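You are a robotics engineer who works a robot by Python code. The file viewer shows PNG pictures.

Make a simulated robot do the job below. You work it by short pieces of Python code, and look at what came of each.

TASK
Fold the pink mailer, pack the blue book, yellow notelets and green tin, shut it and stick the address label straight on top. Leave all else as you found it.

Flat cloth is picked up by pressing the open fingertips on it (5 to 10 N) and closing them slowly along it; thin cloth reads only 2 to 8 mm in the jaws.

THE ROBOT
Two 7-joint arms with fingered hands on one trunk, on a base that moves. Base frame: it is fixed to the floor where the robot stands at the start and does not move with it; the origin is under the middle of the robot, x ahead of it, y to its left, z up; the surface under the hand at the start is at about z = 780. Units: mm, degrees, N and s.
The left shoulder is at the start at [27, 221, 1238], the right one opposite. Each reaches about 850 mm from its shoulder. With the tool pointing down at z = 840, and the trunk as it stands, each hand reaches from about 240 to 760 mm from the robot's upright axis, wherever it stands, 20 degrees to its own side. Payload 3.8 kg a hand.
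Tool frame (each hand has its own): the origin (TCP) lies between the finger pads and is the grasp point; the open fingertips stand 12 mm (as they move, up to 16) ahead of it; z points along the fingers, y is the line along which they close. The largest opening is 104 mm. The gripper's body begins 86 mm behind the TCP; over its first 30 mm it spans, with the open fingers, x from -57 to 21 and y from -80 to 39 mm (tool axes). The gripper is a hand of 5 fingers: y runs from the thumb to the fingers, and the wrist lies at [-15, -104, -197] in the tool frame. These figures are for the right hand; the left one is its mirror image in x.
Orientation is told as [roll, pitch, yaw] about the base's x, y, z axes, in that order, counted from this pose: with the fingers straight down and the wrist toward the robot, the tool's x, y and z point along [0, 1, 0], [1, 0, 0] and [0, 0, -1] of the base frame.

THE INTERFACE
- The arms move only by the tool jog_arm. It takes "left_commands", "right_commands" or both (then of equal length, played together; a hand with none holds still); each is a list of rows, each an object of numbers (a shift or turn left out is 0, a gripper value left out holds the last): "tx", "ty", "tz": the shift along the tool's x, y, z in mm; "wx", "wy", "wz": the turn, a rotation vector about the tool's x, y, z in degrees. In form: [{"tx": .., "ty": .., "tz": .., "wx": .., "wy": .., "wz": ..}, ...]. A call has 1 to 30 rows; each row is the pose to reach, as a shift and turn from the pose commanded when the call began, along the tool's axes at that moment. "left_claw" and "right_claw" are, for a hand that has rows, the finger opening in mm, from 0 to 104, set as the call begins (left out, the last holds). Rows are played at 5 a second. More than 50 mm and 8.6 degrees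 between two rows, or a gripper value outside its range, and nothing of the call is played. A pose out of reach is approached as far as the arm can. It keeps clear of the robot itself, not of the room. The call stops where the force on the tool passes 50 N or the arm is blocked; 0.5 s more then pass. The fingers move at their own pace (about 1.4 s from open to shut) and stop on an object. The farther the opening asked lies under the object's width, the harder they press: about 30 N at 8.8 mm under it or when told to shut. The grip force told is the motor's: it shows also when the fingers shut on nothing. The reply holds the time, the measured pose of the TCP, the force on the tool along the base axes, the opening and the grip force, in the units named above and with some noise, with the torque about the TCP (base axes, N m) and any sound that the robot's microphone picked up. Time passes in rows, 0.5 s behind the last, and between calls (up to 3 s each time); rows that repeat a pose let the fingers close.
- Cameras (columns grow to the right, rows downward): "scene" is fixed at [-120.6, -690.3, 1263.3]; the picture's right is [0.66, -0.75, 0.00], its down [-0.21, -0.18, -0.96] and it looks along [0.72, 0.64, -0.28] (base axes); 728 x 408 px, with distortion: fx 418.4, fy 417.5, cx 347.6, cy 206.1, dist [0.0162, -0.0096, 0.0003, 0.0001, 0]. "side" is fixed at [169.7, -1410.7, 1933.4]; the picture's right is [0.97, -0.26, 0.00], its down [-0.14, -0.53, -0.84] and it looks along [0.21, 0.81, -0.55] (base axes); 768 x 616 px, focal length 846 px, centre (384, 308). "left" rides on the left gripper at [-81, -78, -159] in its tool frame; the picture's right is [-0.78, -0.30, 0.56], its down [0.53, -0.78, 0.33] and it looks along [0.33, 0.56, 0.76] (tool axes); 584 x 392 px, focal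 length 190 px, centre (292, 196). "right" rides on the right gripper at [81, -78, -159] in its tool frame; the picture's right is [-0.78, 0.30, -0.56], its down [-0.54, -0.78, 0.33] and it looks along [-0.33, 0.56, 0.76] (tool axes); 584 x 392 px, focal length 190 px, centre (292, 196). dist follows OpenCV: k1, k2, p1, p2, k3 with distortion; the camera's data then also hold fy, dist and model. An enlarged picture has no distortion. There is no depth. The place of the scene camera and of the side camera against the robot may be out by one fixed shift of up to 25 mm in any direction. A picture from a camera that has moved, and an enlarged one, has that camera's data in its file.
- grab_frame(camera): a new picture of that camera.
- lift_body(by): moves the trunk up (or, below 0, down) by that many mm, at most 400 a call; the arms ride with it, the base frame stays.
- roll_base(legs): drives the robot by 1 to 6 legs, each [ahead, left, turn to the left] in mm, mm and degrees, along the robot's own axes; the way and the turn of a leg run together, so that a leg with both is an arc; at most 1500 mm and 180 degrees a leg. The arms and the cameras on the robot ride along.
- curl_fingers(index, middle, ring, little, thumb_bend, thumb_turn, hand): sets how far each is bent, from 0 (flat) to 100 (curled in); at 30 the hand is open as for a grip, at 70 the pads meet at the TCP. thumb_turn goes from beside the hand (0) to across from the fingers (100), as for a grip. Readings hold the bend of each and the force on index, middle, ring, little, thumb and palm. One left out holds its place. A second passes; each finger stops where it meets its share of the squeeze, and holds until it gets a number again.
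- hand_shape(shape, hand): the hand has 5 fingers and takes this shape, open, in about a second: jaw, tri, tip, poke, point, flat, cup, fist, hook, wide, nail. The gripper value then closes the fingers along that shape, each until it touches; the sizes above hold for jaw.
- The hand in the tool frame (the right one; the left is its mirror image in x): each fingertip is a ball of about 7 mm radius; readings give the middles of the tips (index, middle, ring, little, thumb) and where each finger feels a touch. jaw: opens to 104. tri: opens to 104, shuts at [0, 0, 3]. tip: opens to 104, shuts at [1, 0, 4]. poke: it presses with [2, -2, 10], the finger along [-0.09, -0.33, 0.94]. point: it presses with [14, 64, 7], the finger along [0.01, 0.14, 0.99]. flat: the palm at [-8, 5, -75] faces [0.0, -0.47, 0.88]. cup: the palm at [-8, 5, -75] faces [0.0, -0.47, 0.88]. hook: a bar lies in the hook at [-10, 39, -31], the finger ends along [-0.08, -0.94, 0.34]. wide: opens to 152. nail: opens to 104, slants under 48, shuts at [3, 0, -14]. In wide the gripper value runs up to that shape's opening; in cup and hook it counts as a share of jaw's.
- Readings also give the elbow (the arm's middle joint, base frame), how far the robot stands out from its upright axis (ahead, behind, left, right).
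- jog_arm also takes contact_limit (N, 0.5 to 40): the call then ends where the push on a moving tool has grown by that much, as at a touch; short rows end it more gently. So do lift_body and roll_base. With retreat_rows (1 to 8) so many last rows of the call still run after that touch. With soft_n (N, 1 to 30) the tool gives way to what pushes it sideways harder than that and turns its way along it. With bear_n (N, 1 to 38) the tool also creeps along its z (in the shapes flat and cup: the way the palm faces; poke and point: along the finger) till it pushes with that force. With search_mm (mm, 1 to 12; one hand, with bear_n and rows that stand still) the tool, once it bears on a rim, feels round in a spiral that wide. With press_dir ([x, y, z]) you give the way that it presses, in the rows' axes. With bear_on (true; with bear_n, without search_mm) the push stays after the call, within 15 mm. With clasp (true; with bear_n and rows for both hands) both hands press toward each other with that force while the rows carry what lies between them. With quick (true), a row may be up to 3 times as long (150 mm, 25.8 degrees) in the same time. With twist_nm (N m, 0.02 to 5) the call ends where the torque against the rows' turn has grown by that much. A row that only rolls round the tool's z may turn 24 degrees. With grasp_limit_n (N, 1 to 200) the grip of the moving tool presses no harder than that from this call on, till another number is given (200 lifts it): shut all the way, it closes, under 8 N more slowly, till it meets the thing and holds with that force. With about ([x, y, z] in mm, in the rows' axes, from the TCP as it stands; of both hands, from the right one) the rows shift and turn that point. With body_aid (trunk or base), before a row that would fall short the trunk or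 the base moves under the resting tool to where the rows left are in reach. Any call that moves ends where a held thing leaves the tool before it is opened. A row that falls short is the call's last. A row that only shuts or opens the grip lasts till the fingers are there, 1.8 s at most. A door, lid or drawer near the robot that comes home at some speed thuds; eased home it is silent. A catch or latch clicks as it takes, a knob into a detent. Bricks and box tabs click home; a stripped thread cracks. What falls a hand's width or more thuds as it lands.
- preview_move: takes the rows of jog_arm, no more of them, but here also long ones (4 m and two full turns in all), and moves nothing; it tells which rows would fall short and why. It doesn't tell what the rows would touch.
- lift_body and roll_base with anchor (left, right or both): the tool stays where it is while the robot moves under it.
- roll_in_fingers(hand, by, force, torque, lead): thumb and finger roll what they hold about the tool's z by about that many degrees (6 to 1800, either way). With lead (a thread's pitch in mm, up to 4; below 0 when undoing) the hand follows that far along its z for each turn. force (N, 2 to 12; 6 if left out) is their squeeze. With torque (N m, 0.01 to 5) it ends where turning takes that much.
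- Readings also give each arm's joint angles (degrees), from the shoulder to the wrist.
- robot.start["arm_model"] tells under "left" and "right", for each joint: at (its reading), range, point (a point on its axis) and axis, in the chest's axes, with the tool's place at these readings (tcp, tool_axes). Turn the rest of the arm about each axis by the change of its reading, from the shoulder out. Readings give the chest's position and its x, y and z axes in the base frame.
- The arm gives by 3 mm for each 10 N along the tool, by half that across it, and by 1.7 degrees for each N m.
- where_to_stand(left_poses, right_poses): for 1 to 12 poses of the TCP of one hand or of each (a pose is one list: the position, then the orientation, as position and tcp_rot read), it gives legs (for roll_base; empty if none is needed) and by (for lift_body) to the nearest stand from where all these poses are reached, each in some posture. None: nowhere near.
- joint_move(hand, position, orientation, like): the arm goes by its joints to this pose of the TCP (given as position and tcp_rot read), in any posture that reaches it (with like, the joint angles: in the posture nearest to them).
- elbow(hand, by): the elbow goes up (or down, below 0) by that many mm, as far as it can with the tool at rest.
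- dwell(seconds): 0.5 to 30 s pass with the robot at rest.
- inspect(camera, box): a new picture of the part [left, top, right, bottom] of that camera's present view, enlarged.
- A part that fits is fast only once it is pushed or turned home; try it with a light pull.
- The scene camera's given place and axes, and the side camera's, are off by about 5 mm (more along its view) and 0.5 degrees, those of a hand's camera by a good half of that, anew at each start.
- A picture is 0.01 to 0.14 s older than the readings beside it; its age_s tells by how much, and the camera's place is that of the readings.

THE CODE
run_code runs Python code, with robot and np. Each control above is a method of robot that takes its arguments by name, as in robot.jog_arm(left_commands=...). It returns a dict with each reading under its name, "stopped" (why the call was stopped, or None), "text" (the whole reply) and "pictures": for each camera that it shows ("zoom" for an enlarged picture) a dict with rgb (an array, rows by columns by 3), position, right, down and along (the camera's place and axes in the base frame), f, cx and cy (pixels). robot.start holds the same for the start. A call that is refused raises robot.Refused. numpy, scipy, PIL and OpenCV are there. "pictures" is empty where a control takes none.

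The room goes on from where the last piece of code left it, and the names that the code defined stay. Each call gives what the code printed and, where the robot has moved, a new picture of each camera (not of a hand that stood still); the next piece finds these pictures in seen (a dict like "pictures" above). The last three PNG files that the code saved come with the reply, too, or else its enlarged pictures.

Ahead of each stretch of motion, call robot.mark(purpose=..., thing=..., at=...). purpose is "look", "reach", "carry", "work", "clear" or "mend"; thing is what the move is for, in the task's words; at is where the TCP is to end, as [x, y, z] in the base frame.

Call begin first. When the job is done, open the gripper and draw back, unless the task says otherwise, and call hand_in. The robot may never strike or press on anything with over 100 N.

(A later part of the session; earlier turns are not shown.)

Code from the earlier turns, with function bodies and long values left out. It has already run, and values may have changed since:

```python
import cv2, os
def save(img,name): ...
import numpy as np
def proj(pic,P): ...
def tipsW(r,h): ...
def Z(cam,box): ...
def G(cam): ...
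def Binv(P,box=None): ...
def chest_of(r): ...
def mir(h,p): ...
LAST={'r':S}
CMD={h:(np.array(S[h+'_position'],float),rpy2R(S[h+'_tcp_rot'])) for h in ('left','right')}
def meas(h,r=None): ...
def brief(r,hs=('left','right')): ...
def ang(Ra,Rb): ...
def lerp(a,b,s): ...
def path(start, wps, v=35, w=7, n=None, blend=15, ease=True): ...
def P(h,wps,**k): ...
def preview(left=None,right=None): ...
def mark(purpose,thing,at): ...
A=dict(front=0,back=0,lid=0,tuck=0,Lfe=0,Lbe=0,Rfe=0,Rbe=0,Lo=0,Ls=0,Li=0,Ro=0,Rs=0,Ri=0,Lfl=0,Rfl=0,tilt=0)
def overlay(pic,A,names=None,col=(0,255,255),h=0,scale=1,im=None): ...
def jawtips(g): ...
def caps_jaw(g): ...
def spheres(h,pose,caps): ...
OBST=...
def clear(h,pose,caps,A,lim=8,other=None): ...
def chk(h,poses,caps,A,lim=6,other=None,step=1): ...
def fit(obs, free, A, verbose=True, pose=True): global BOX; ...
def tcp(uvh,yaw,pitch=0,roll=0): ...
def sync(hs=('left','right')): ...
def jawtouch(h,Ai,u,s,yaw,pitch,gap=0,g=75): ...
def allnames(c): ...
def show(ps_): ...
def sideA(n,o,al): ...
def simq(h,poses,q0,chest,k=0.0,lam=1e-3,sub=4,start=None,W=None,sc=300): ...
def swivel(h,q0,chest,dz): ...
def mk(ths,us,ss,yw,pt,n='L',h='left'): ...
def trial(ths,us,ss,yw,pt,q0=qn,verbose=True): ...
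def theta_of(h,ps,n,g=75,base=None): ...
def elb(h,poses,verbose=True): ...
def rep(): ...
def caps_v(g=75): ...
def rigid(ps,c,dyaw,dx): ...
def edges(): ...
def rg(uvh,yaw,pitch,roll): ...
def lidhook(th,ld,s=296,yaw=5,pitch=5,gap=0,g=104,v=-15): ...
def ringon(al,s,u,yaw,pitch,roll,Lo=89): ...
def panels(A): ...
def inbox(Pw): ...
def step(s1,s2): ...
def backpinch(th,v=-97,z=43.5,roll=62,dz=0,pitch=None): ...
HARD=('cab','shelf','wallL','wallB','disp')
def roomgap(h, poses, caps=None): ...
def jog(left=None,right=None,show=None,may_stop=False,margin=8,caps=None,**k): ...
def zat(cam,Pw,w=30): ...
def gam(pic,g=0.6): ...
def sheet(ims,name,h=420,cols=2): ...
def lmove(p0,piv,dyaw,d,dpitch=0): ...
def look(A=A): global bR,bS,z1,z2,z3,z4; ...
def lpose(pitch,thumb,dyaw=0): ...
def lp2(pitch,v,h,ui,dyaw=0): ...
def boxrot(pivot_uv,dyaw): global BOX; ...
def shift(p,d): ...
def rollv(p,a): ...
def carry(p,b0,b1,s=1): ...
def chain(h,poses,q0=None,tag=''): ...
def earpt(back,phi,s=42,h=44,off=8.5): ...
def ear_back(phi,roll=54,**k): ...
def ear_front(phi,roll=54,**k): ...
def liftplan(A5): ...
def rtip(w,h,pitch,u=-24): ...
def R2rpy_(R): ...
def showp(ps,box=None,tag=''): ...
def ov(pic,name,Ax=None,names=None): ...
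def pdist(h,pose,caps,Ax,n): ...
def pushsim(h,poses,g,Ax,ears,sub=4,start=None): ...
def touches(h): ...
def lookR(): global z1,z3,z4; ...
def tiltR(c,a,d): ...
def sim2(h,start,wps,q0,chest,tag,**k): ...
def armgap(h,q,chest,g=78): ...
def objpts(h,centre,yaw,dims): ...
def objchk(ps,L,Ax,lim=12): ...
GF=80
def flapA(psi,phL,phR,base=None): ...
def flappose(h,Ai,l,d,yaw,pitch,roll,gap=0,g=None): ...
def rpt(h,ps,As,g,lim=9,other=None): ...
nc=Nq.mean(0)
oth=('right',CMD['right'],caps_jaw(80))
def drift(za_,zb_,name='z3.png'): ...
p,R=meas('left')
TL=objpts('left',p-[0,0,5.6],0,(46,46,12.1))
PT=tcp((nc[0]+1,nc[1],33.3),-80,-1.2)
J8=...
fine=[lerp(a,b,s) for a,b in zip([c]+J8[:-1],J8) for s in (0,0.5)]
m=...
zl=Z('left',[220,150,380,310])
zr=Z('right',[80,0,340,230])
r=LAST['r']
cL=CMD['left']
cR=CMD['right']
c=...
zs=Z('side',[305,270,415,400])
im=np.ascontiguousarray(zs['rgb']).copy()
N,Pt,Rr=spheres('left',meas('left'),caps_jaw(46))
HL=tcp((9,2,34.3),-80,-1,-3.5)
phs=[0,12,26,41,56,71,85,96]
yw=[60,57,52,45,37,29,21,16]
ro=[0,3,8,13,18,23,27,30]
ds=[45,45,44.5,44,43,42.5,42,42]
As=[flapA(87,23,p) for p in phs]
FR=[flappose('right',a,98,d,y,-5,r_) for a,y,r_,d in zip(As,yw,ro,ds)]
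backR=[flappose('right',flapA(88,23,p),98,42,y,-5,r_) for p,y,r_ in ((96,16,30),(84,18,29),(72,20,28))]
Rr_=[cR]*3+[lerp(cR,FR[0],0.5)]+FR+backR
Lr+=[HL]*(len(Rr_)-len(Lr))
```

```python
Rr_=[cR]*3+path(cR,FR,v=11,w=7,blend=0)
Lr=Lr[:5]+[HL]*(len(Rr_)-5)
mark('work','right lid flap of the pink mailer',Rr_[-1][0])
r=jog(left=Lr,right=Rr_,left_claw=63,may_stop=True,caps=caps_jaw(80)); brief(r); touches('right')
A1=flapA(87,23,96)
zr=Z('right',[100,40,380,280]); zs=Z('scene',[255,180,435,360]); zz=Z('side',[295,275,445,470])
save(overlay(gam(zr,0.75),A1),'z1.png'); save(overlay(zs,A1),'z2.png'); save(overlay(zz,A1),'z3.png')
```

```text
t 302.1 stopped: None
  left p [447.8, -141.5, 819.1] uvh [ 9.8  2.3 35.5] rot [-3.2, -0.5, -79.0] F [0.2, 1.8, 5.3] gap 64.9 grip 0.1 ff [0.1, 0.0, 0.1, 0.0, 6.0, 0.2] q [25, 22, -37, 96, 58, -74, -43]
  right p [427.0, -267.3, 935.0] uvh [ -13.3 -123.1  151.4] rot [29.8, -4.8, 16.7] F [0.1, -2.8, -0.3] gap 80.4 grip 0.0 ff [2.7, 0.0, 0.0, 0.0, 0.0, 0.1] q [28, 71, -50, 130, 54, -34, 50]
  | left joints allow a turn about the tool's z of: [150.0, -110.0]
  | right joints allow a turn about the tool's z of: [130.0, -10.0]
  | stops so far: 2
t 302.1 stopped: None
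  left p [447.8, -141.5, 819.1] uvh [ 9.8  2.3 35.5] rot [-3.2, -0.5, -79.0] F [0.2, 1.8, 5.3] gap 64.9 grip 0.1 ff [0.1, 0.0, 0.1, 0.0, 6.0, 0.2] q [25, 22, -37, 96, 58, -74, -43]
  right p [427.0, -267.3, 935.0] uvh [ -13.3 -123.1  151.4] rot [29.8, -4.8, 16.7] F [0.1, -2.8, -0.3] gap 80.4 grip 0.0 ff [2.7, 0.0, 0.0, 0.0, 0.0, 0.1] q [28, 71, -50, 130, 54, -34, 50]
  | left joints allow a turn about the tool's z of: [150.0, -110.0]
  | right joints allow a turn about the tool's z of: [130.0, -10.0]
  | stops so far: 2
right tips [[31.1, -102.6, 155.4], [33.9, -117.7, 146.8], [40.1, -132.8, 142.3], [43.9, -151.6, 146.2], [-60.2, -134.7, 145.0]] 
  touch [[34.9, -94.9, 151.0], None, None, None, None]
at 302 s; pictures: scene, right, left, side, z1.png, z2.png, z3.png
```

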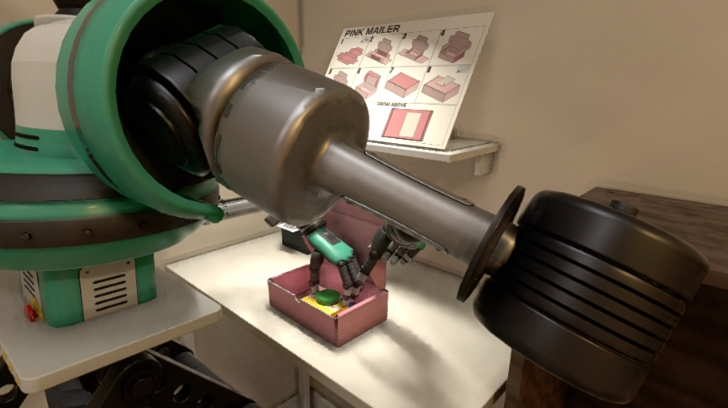

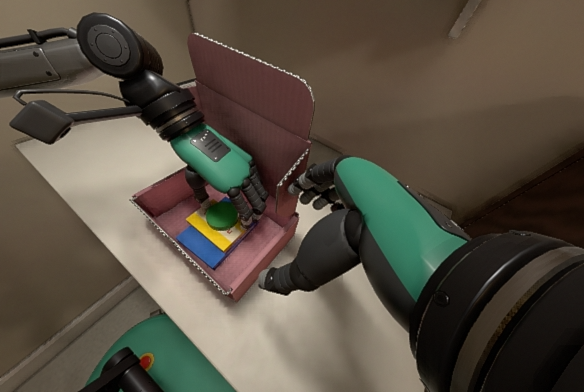

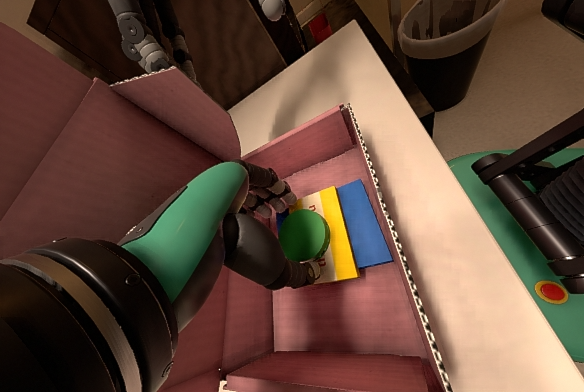

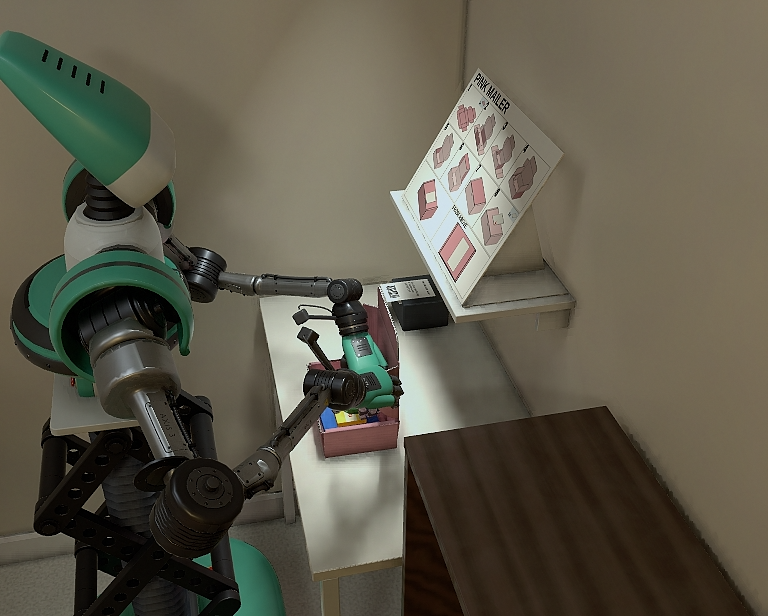

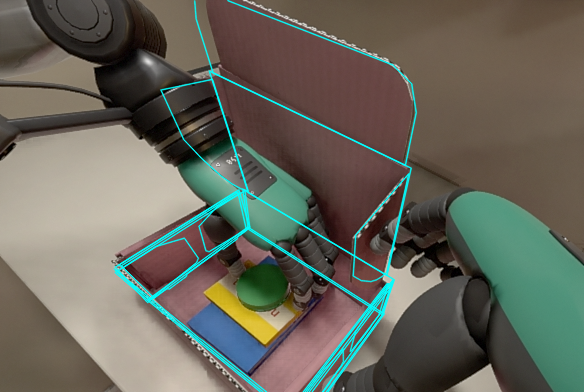

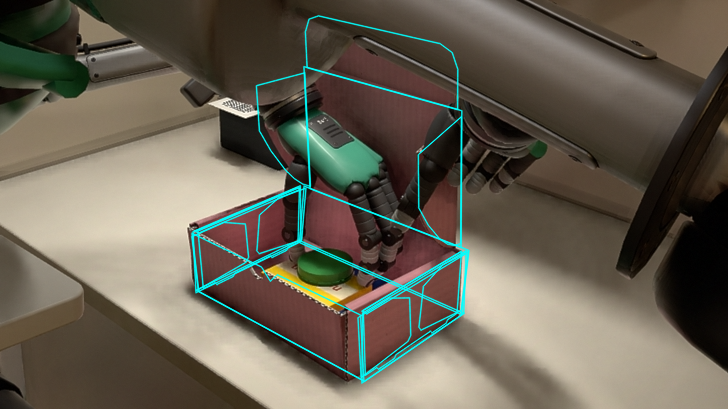

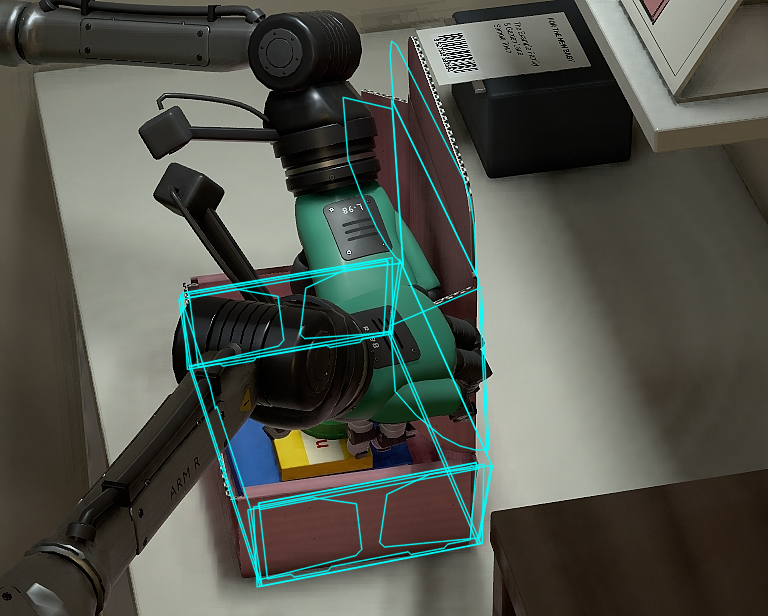

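```python
zs=Z('scene',[262,255,402,355]); zr=Z('right',[250,130,330,240]); zl=Z('left',[70,50,270,200]); zr2=Z('right',[120,170,300,310])
save(zs['rgb'],'z1.png'); sheet([gam(zr,0.7)['rgb'],gam(zr2,0.75)['rgb']],'z2.png'); save(gam(zl,0.7)['rgb'],'z3.png')
```

```text
at 302 s; pictures: z1.png, z2.png, z3.png
```

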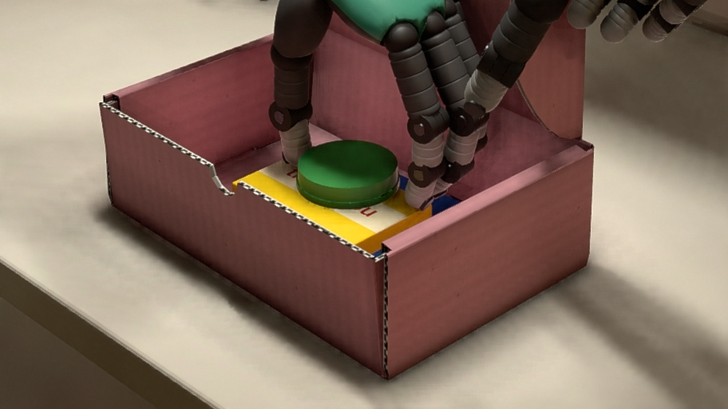

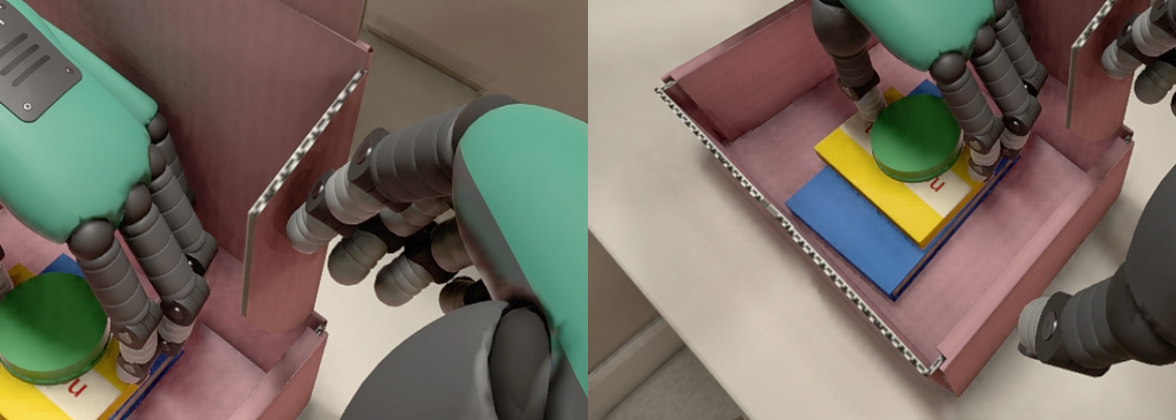

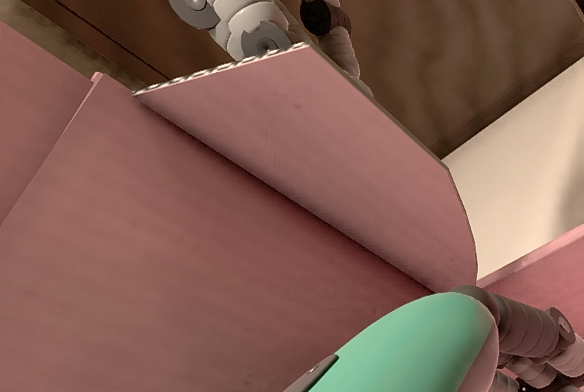

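```python
kx,ky=584/588,392/420
A.update(Rfl=95,lid=8)
obs=[(zs,387,378,'Ro',-70.5,-107.3,-3),(zs,588,264,'Ro',70.5,-107.3,-3),(zs,101,103,'front',-132.3,105.3,-1.5),(zs,378,259,'front',-132.3,-105.3,-1.5),(zs,583,142,'back',131.7,-96.5,-1.5),
(zl,308,45,'Rfl',241,-150.5,-1.5),(zl,135,94,'Rfl',259.5,-96.5,-1.5),(zl,447,169,'Rfl',191,-150.5,-1.5),(zr,250*kx,213*ky,'Rfl',241,-150.5,-1.5),(zr,364*kx,70*ky,'Rfl',259.5,-96.5,-1.5),(zr,245*kx,314*ky,'Rfl',191,-150.5,-1.5),
(zr2,(656-588)*kx,88*ky,'front',-132.3,105.3,-1.5),(zr2,(928-588)*kx,375*ky,'front',-132.3,-105.3,-1.5),(zz,243,578,'Ro',-70.5,-107.3,-3),(zz,409,98,'Lfl',259.5,96.5,-1.5),(zz,362,90,'Lfl',241,150.5,-1.5),(zz,185,283,'front',-132.3,105.3,-1.5)]
fit(obs,['front','back','lid','Rfl','Lfl'],A); print('psi',180-A['back']-A['lid'])
touches('right'); save(overlay(zs,A),'z1.png'); save(overlay(zz,A),'z2.png')
Tm=panels(A)['Rfl'][0]; print(((Binv(tipsW(LAST['r'],'right'))-Tm[:3,3])@Tm[:3,:3]).round(1)[0])
```

```text
c [ 438.4 -137.7] yaw -2.97 {'front': np.float64(84.4), 'back': np.float64(83.7), 'lid': np.float64(7.5), 'Rfl': np.float64(89.7), 'Lfl': np.float64(23.9)} err [1.5 0.8 0.1 1.1 0.7 1.1 0.8 0.7 0.5 1.1 0.6 0.9 1.2 0.7 3.8 0.3 0.6]
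psi 88.83781509334071
right tips [[38.3, -106.6, 155.4], [42.1, -121.4, 146.8], [49.3, -136.0, 142.3], [54.4, -154.5, 146.2], [-50.6, -144.9, 145.0]] 
  touch [[41.4, -98.6, 151.0], None, None, None, None]
[ 227.  -132.3  -11.4]
at 302 s; pictures: z1.png, z2.png
```

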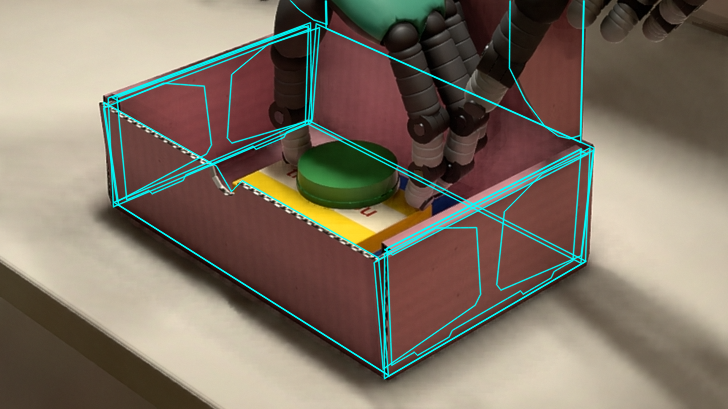

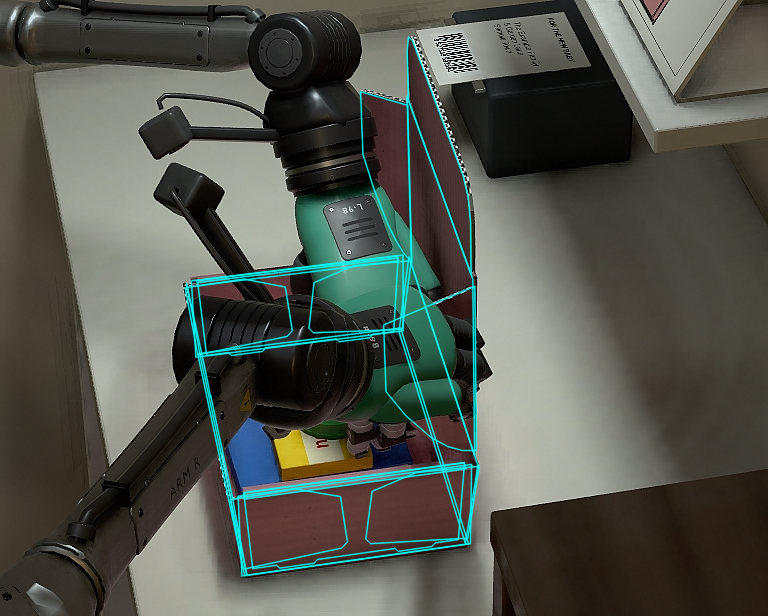

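```python
print(OBST, HARD, GF)
s1=Z('scene',[255,180,435,360]); s2=Z('side',[295,275,445,470]); l=G('left'); r_=G('right')
save(s1['rgb'],'a.png'); save(s2['rgb'],'b.png'); sheet([l['rgb'],r_['rgb']],'c.png',h=500)
```

```text
{'table': ((299, -499, 750), (790, 345, 780.5)), 'shelf': ((580, -328, 1108), (795, 160, 1400)), 'cab': ((430, -1300, 0), (790, -524, 1071)), 'wallL': ((-500, 345, 0), (800, 500, 2000)), 'wallB': ((785, -900, 0), (900, 500, 2000)), 'disp': ((585, 118, 780), (745, 245, 857)), 'tin': ((0, 900, 0), (1, 901, 1)), 'book': ((0, 900, 0), (1, 901, 1)), 'notes': ((0, 900, 0), (1, 901, 1))} ('cab', 'shelf', 'wallL', 'wallB', 'disp') 80
at 302 s; pictures: a.png, b.png, c.png
```

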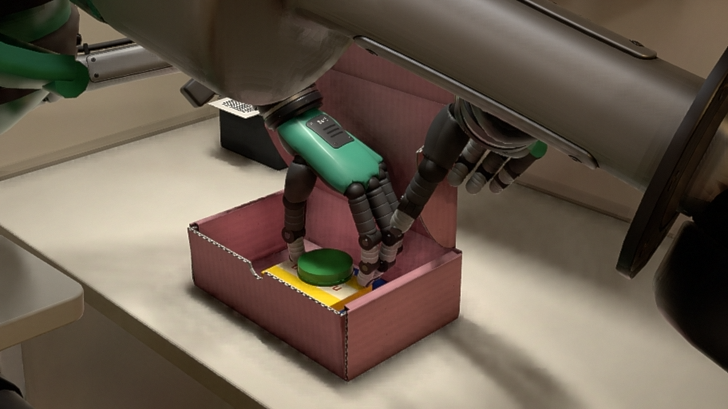

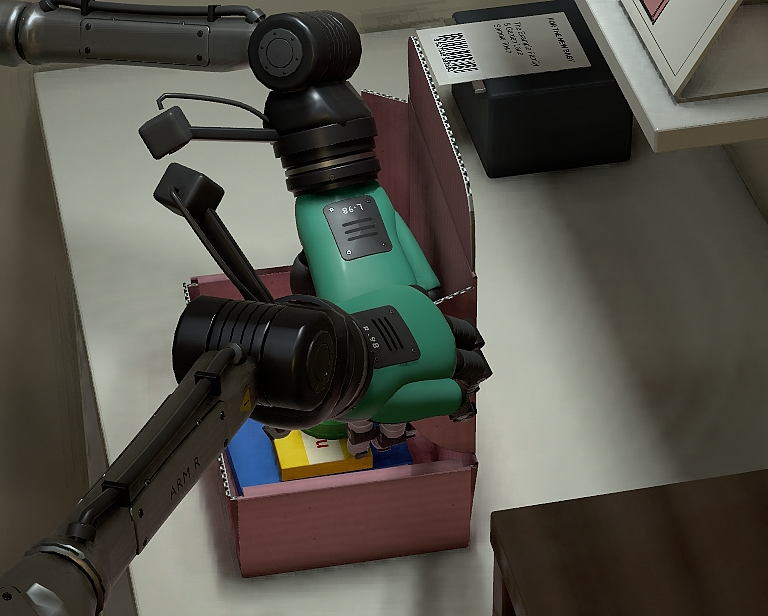

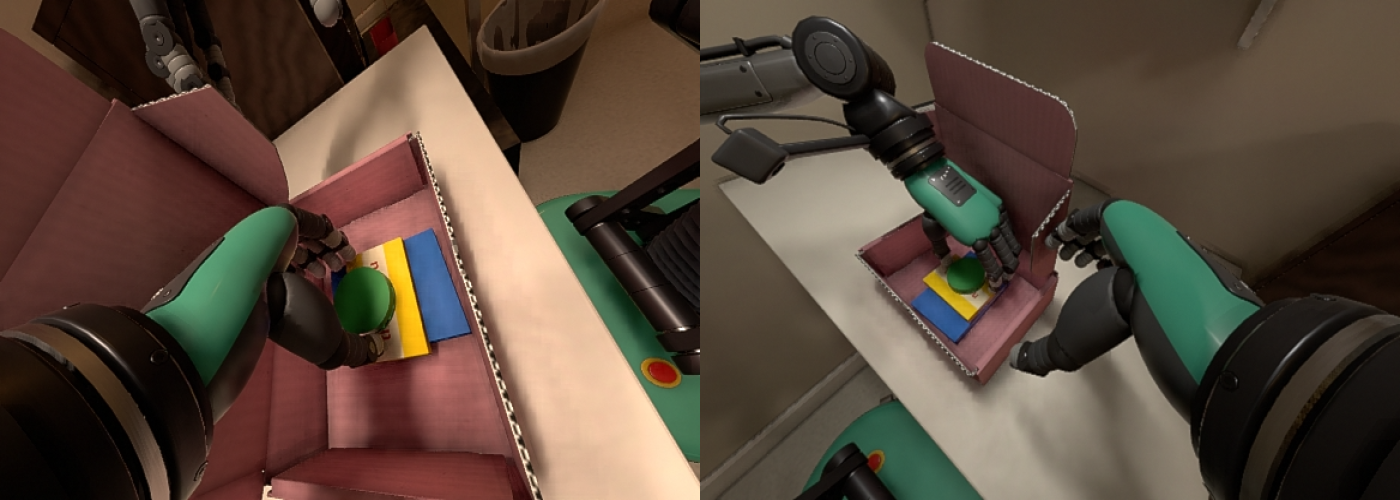

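```python
print(list(globals().keys())[-90:])
PN=panels(A)
for n in ('lid','Lfl','Rfl','tuck','front','back'):
    print(n,np.round(PN[n][1],1).tolist())
brief(LAST['r'])
s1=Z('scene',[310,205,400,295]); save(s1['rgb'],'a.png')
s2=Z('right',[220,90,360,260]); save(gam(s2)['rgb'],'b.png')
s3=Z('left',[60,40,280,220]); save(gam(s3)['rgb'],'c.png')
```

```text
['res_', 'pos', 'W1', 'Q', 'err', 'J2', 'qRDY', 'RD2', 'J3R', 'PN', 'J5R', 'uu', 'vv', 'first', 'worst', 'c_', 'zl', 'zl2', 'zr', 'zz', 'dlong', 'Nc', 'dl', 'J3L', 'zs2', 'objpts', 'objchk', 'BKL', 'NTL', 'J5L', 'WAIT', 's1', 'Rt', 'J6L', 'body', 'n0', 'J6R', 'c2', 'dN', 'fine', 'GF', 'flapA', 'flappose', 'rpt', 'FR', 'pss', 'As2', 'SR', 'preR', 'PT', 'psT', 'phl', 'ywl', 'rol', 'Al', 'FL', 'SL', 'preL', 'J7R', 'J7L', 'Nq', 'TL', 'nc', 'J8', 'oth', 'tp', 'tc', 'J9', 'z0', 'mix', 't1', 't2', 'zz_', 'uv', 'tips', 't2_', 'J', 'drift', 'du', 'HL', 'out', 'psi', 'r_', 'rad', 'Lr', 'ds', 'backR', 'zr2', 'kx', 'ky']
lid [[131.7, -96.5], [266.0, -96.5], [266.0, 96.5], [131.7, 96.5]]
Lfl [[134.5, 96.5], [136.0, 105.0], [141.0, 114.0], [150.0, 124.0], [170.0, 139.0], [191.0, 150.5], [241.0, 150.5], [259.5, 96.5]]
Rfl [[134.5, -96.5], [136.0, -105.0], [141.0, -114.0], [150.0, -124.0], [170.0, -139.0], [191.0, -150.5], [241.0, -150.5], [259.5, -96.5]]
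tuck [[266.0, -92.0], [303.0, -92.0], [317.0, -86.0], [322.5, -73.0], [322.5, 73.0], [317.0, 86.0], [303.0, 92.0], [266.0, 92.0]]
front [[-69.0, -105.3], [-132.3, -105.3], [-132.3, -10.0], [-122.0, 0.0], [-132.3, 10.0], [-132.3, 105.3], [-69.0, 105.3]]
back [[69.0, -105.3], [131.7, -105.3], [131.7, 105.3], [69.0, 105.3]]
t 302.1 stopped: None
  left p [447.8, -141.5, 819.1] uvh [ 9.6 -3.3 35.5] rot [-3.2, -0.5, -79.0] F [0.2, 1.8, 5.3] gap 64.9 grip 0.1 ff [0.1, 0.0, 0.1, 0.0, 6.0, 0.2] q [25, 22, -37, 96, 58, -74, -43]
  right p [427.0, -267.3, 935.0] uvh [  -4.7 -130.   151.4] rot [29.8, -4.8, 16.7] F [0.1, -2.8, -0.3] gap 80.4 grip 0.0 ff [2.7, 0.0, 0.0, 0.0, 0.0, 0.1] q [28, 71, -50, 130, 54, -34, 50]
  | left joints allow a turn about the tool's z of: [150.0, -110.0]
  | right joints allow a turn about the tool's z of: [130.0, -10.0]
  | stops so far: 2
at 302 s; pictures: a.png, b.png, c.png
```

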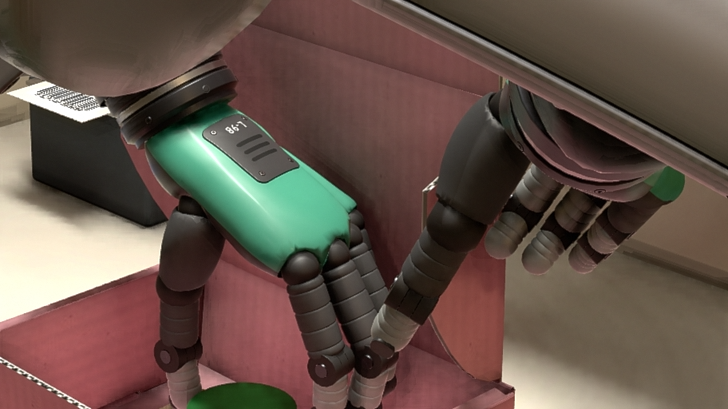

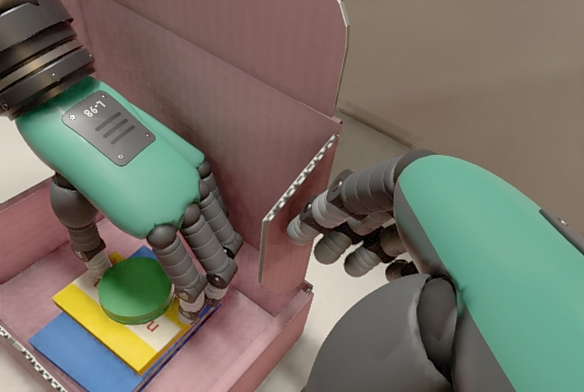

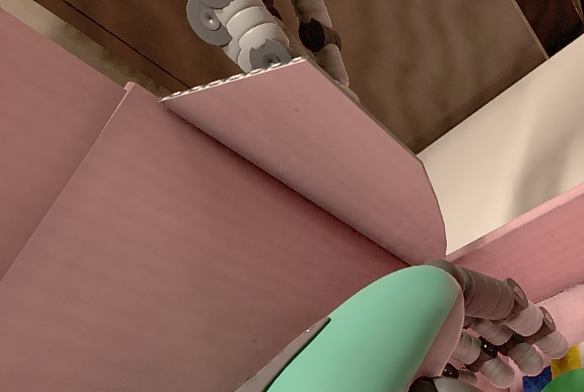

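```python
ch=chest_of(LAST['r'])
print(Binv(CMD['right'][0]).round(1),R2rpy_(CMD['right'][1]).round(1),Binv(CMD['left'][0]).round(1),R2rpy_(CMD['left'][1]).round(1))
psi=89
A0=flapA(psi,24,90)
print('now',pdist('right',CMD['right'],[c for c in caps_jaw(80) if c[0]=='indextip'],A0,'Rfl'))
phr=[82,72,62,54,50]; ywr=[21,23,25,27,28]; ror=[29,28,27,26,25]
Ar=[flapA(psi,24,p) for p in phr]
ER=[flappose('right',a,95,36,y,-5,r) for a,y,r in zip(Ar,ywr,ror)]
showp(ER); rpt('right',ER,Ar,80)
phl=[24,35,48,61,75,88,97]; ywl=[52,48,42,35,27,20,15]; rol=[6,10,14,19,24,28,30]
Al=[flapA(psi,p,50) for p in phl]
FL=[flappose('left',a,98,42,y,-5,r) for a,y,r in zip(Al,ywl,rol)]
showp(FL); rpt('left',FL,Al,80)
preL=flappose('left',Al[0],98,42,52,-5,6,gap=6); showp([preL])
wps=[tcp((-10,-4,98),-80),tcp((-35,150,135),-66),shift(preL,(-12,40,14)),preL]
JL=P('left',wps,v=32,w=6,blend=25)
showp(JL)
chk('left',JL,caps_jaw(80),Al[0],lim=8)
chain('left',JL+FL)
print(roomgap('left',JL+FL,caps_jaw(80)))
```

```text
[  -5.5 -127.4  152.7] [30. -5. 17.] [ 8.9 -3.7 34.3] [ -3.5  -1.  -79. ]
now (np.float64(-0.36161088378847417), 'indextip', array([ 227.9017998 , -134.64608382,   -9.63838912]))

   [  -1.4 -133.4  151.7] [29. -5. 18.]
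   [   2.3 -140.6  151.9] [28. -5. 20.]
   [   7.  -147.2  152.1] [27. -5. 22.]
   [  11.6 -152.2  152.2] [26. -5. 24.]
   [  14.1 -154.5  152.4] [25. -5. 25.]
0 [  40. -110.  155.] {'indextip|Rfl': -0.0, 'index2|Rfl': 4.4}
1 [  43. -116.  155.] {'indextip|Rfl': -0.0, 'index2|Rfl': 4.4}
2 [  46. -121.  155.] {'indextip|Rfl': -0.0, 'index2|Rfl': 4.2}
3 [  50. -125.  155.] {'indextip|Rfl': -0.0, 'index2|Rfl': 4.0}
4 [  52. -126.  155.] {'indextip|Rfl': -0.0, 'index2|Rfl': 3.8}

   [ 40.9 179.4 157.9] [ -6.  -5. -55.]
   [ 30.5 175.2 157.3] [-10.  -5. -51.]
   [ 18.3 167.4 156.7] [-14.  -5. -45.]
   [  7.1 157.  156. ] [-19.  -5. -38.]
   [ -2.7 143.2 155.2] [-24.  -5. -30.]
   [ -9.1 129.2 154.7] [-28.  -5. -23.]
   [-11.9 118.9 154.4] [-30.  -5. -18.]
0 [ 65. 138. 159.] {'indextip|Lfl': 0.0, 'index2|Lfl': 0.4}
1 [ 57. 136. 159.] {'indextip|Lfl': -0.0, 'index2|Lfl': 1.2}
2 [ 49. 131. 158.] {'indextip|Lfl': -0.0, 'index2|Lfl': 2.0}
3 [ 42. 124. 158.] {'indextip|Lfl': -0.0, 'index2|Lfl': 2.9}
4 [ 36. 116. 158.] {'indextip|Lfl': -0.0, 'index2|Lfl': 3.6}
5 [ 33. 106. 158.] {'indextip|Lfl': -0.0, 'index2|Lfl': 4.2}
6 [ 31. 100. 158.] {'indextip|Lfl': -0.0, 'index2|Lfl': 4.3}

   [ 46.4 181.8 158. ] [ -6.  -5. -55.]

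   [ 4.5 -3.8 48.9] [ -3.  -1. -80.]
   [-4.2 -3.5 78.2] [ -1.  -0. -82.]
   [-12.4  12.3 101.1] [ -0.  -0. -81.]
   [-17.4  41.4 108.9] [  0.   0. -79.]
   [-22.1  70.7 116. ] [  0.   0. -76.]
   [-26.9 100.  123. ] [  0.   0. -74.]
   [-31.4 129.4 130.1] [ -0.  -0. -71.]
   [-25.7 157.4 139.3] [ -1.  -1. -67.]
   [ -7.  178.9 149.9] [ -2.  -2. -63.]
   [ 12.9 199.5 160.5] [ -4.  -4. -59.]
   [ 36.3 210.4 167.8] [ -6.  -5. -55.]
   [ 43.5 191.5 161.4] [ -6.  -5. -55.]
   [ 46.4 181.8 158. ] [ -6.  -5. -55.]
0 {'little1|lid': 5.0, 'little2|lid': 6.0, 'palm|lid': 6.5}
8 {'ring2|Lfl': 2.3, 'ringtip|Lfl': 5.1, 'littletip|Lfl': 6.9}
11 {'indextip|Lfl': 7.3, 'index2|Lfl': 7.9}
12 {'indextip|Lfl': 6.0, 'index2|Lfl': 6.4}
 20 elbow [ 55. 154. 986.] [ 181.  261. 1037.] q [ -4.  34.  -1. 126.  60. -67.  11.] margin [ 62.  46. 110.  18.  87.  34. 130.] err 0.0 maxstep 9.0
{'cab': (319.1, 'middle1', 1), 'shelf': (66.3, 'wmotor', 12), 'wallL': (38.5, 'elbow', 8), 'wallB': (217.5, 'little1', 12), 'disp': (122.6, 'ringtip', 10), 'table': (119.1, 'palm', 0)}
at 302 s; pictures: none, as the robot has not moved
```

```python
phr=[84,73,62,55,52]
Ar=[flapA(psi,24,p) for p in phr]
ER=[flappose('right',a,95,36,y,-5,r) for a,y,r in zip(Ar,ywr,ror)]
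mark('work','pink mailer (right lid flap)',ER[-1][0])
r=jog(right=ER,caps=caps_jaw(80)); brief(r); touches('right')
s2=Z('right',[220,70,380,260]); save(gam(s2)['rgb'],'b.png')
s3=Z('left',[60,20,300,220]); save(gam(s3)['rgb'],'c.png')
```

```text
t 303.5 stopped: None
  right p [444.3, -292.6, 934.5] uvh [  13.9 -154.4  150.9] rot [25.0, -5.1, 25.0] F [0.9, -0.4, 0.4] gap 79.6 grip 0.1 ff [0.2, 0.1, 0.1, 0.1, 0.0, 0.0] q [34, 71, -51, 124, 71, -36, 28]
  | right joints allow a turn about the tool's z of: [140.0, -190.0]
  | stops so far: 2
t 303.5 stopped: None
  left p [447.7, -141.3, 818.9] uvh [ 9.5 -3.1 35.3] rot [-3.3, -0.5, -79.0] F [0.1, 1.4, 4.6] gap 63.3 grip 0.0 ff [0.0, 0.0, 0.0, 0.0, 5.5, 0.2] q [25, 22, -37, 96, 58, -74, -43]
  right p [444.3, -292.6, 934.5] uvh [  13.9 -154.4  150.9] rot [25.0, -5.1, 25.0] F [0.9, -0.4, 0.4] gap 79.6 grip 0.1 ff [0.2, 0.1, 0.1, 0.1, 0.0, 0.0] q [34, 71, -51, 124, 71, -36, 28]
  | right joints allow a turn about the tool's z of: [140.0, -190.0]
  | stops so far: 2
right tips [[52.8, -124.5, 155.0], [59.2, -139.7, 147.2], [68.6, -153.5, 144.1], [75.9, -170.8, 149.6], [-29.2, -175.9, 144.2]] 
  touch [[47.3, -119.5, 153.9], None, None, None, None]
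at 304 s; pictures: scene, right, side, b.png, c.png
```

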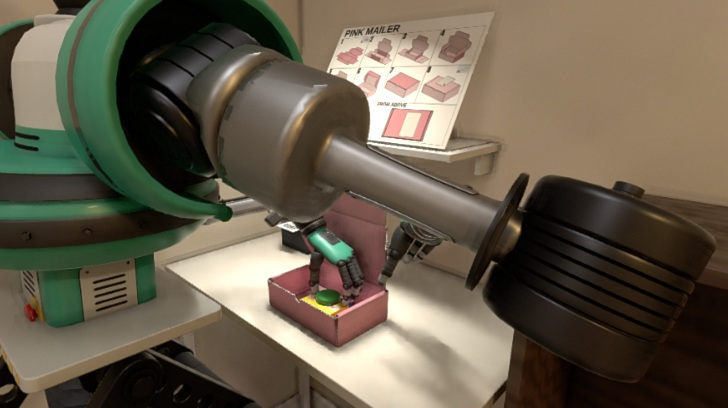

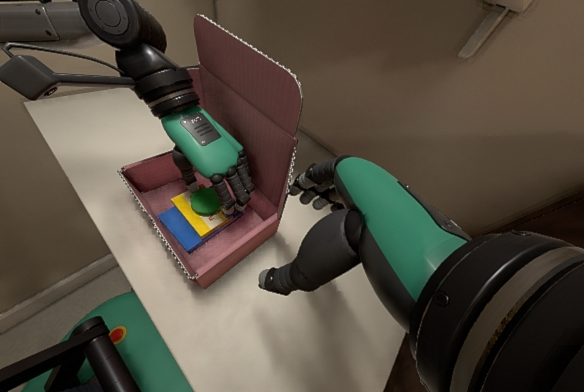

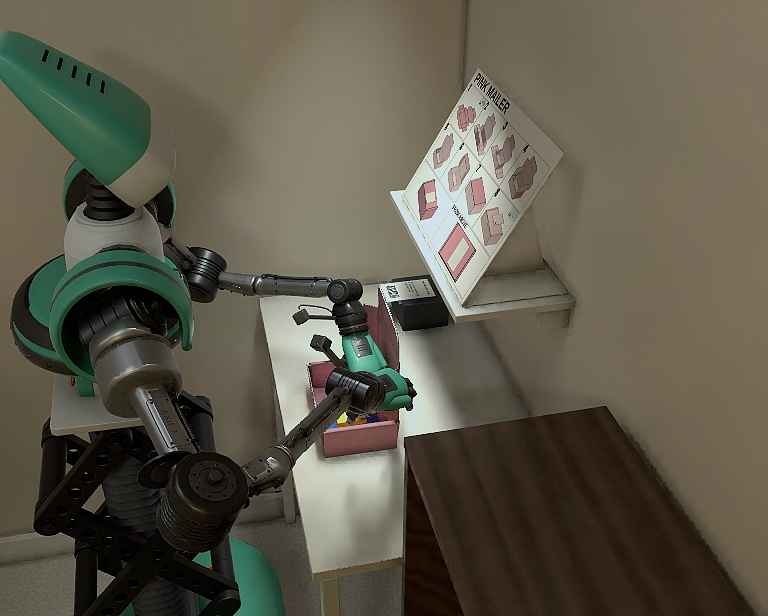

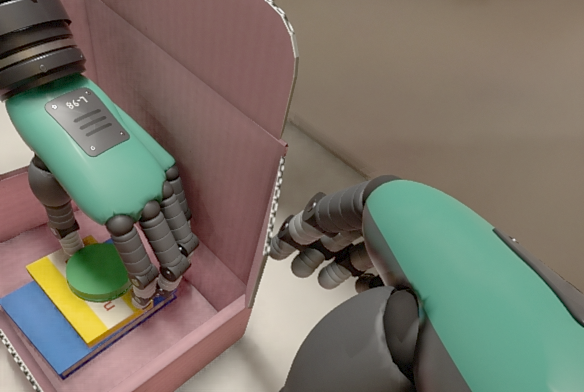

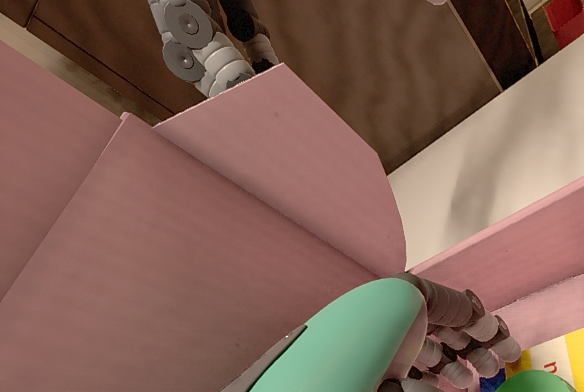

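```python
A['Rfl']=52
wps=[tcp((4,-3.7,60),-77),tcp((-14,-2,100),-80),tcp((-42,160,137),-66)]
JL=P('left',wps,v=34,w=6,blend=25)
showp(JL)
chk('left',JL,caps_jaw(64),A,lim=10,other=('right',CMD['right'],caps_jaw(80)))
chain('left',JL)
print(roomgap('left',JL,caps_jaw(80)))
```

```text
[ 6.  -3.7 49.4] [ -1.  -0. -80.]
   [-4.3 -2.9 78.4] [  0.   0. -81.]
   [-15.6  10.9 101.5] [  0.   0. -82.]
   [-21.3  40.  109.6] [  0.   0. -79.]
   [-26.4  69.6 116.4] [  0.   0. -77.]
   [-31.5  99.2 123.1] [  0.   0. -74.]
   [-36.6 128.9 129.9] [  0.   0. -72.]
   [-40.2 149.6 134.6] [  0.   0. -70.]
   [-42. 160. 137.] [  0.   0. -69.]
0 {'little1|lid': 4.7, 'little2|lid': 5.7, 'palm|lid': 6.5, 'wmotor|tuck': 8.8}
 9 elbow [ 95. 155. 986.] [ 179.  267. 1035.] q [  6.  47.  -9. 123.  73. -78. -37.] margin [ 72.  46. 110.  21.  91.  34. 130.] err 0.0 maxstep 6.0
{'cab': (319.2, 'middle1', 0), 'shelf': (81.8, 'wmotor', 1), 'wallL': (32.5, 'elbow', 8), 'wallB': (262.3, 'wmotor', 0), 'disp': (184.5, 'littletip', 8), 'table': (120.5, 'palm', 0)}
at 304 s; pictures: none, as the robot has not moved
```

```python
mark('reach','pink mailer (left lid flap)',preL[0])
r=jog(left=JL,caps=caps_jaw(70)); brief(r)
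s1=Z('scene',[255,180,435,360]); s2=Z('side',[295,275,445,470]); l=G('left'); r_=G('right')
save(s1['rgb'],'a.png'); save(s2['rgb'],'b.png'); sheet([overlay(l,A,['lid','Lfl','Rfl','tuck','front'],scale=2),overlay(r_,A,['lid','Lfl','Rfl','tuck','front'],scale=2)],'c.png',h=600)
```

```text
t 305.8 stopped: None
  left p [405.0, 25.1, 919.9] uvh [-41.8 160.8 136.3] rot [-0.1, 0.0, -69.1] F [0.1, 0.8, -0.5] gap 63.0 grip 0.0 ff [0.1, 0.0, 0.0, 0.0, 0.0, 0.0] q [6, 47, -9, 123, 73, -78, -38]
  | left joints allow a turn about the tool's z of: [170.0, -130.0]
  | stops so far: 2
t 305.8 stopped: None
  left p [405.0, 25.1, 919.9] uvh [-41.8 160.8 136.3] rot [-0.1, 0.0, -69.1] F [0.1, 0.8, -0.5] gap 63.0 grip 0.0 ff [0.1, 0.0, 0.0, 0.0, 0.0, 0.0] q [6, 47, -9, 123, 73, -78, -38]
  right p [444.7, -292.9, 934.1] uvh [  14.3 -154.7  150.5] rot [25.0, -5.2, 24.9] F [0.4, -0.5, 0.3] gap 79.2 grip 0.0 ff [0.4, 0.0, 0.0, 0.1, 0.1, 0.0] q [34, 71, -51, 124, 71, -36, 28]
  | left joints allow a turn about the tool's z of: [170.0, -130.0]
  | stops so far: 2
at 306 s; pictures: scene, left, side, a.png, b.png, c.png
```

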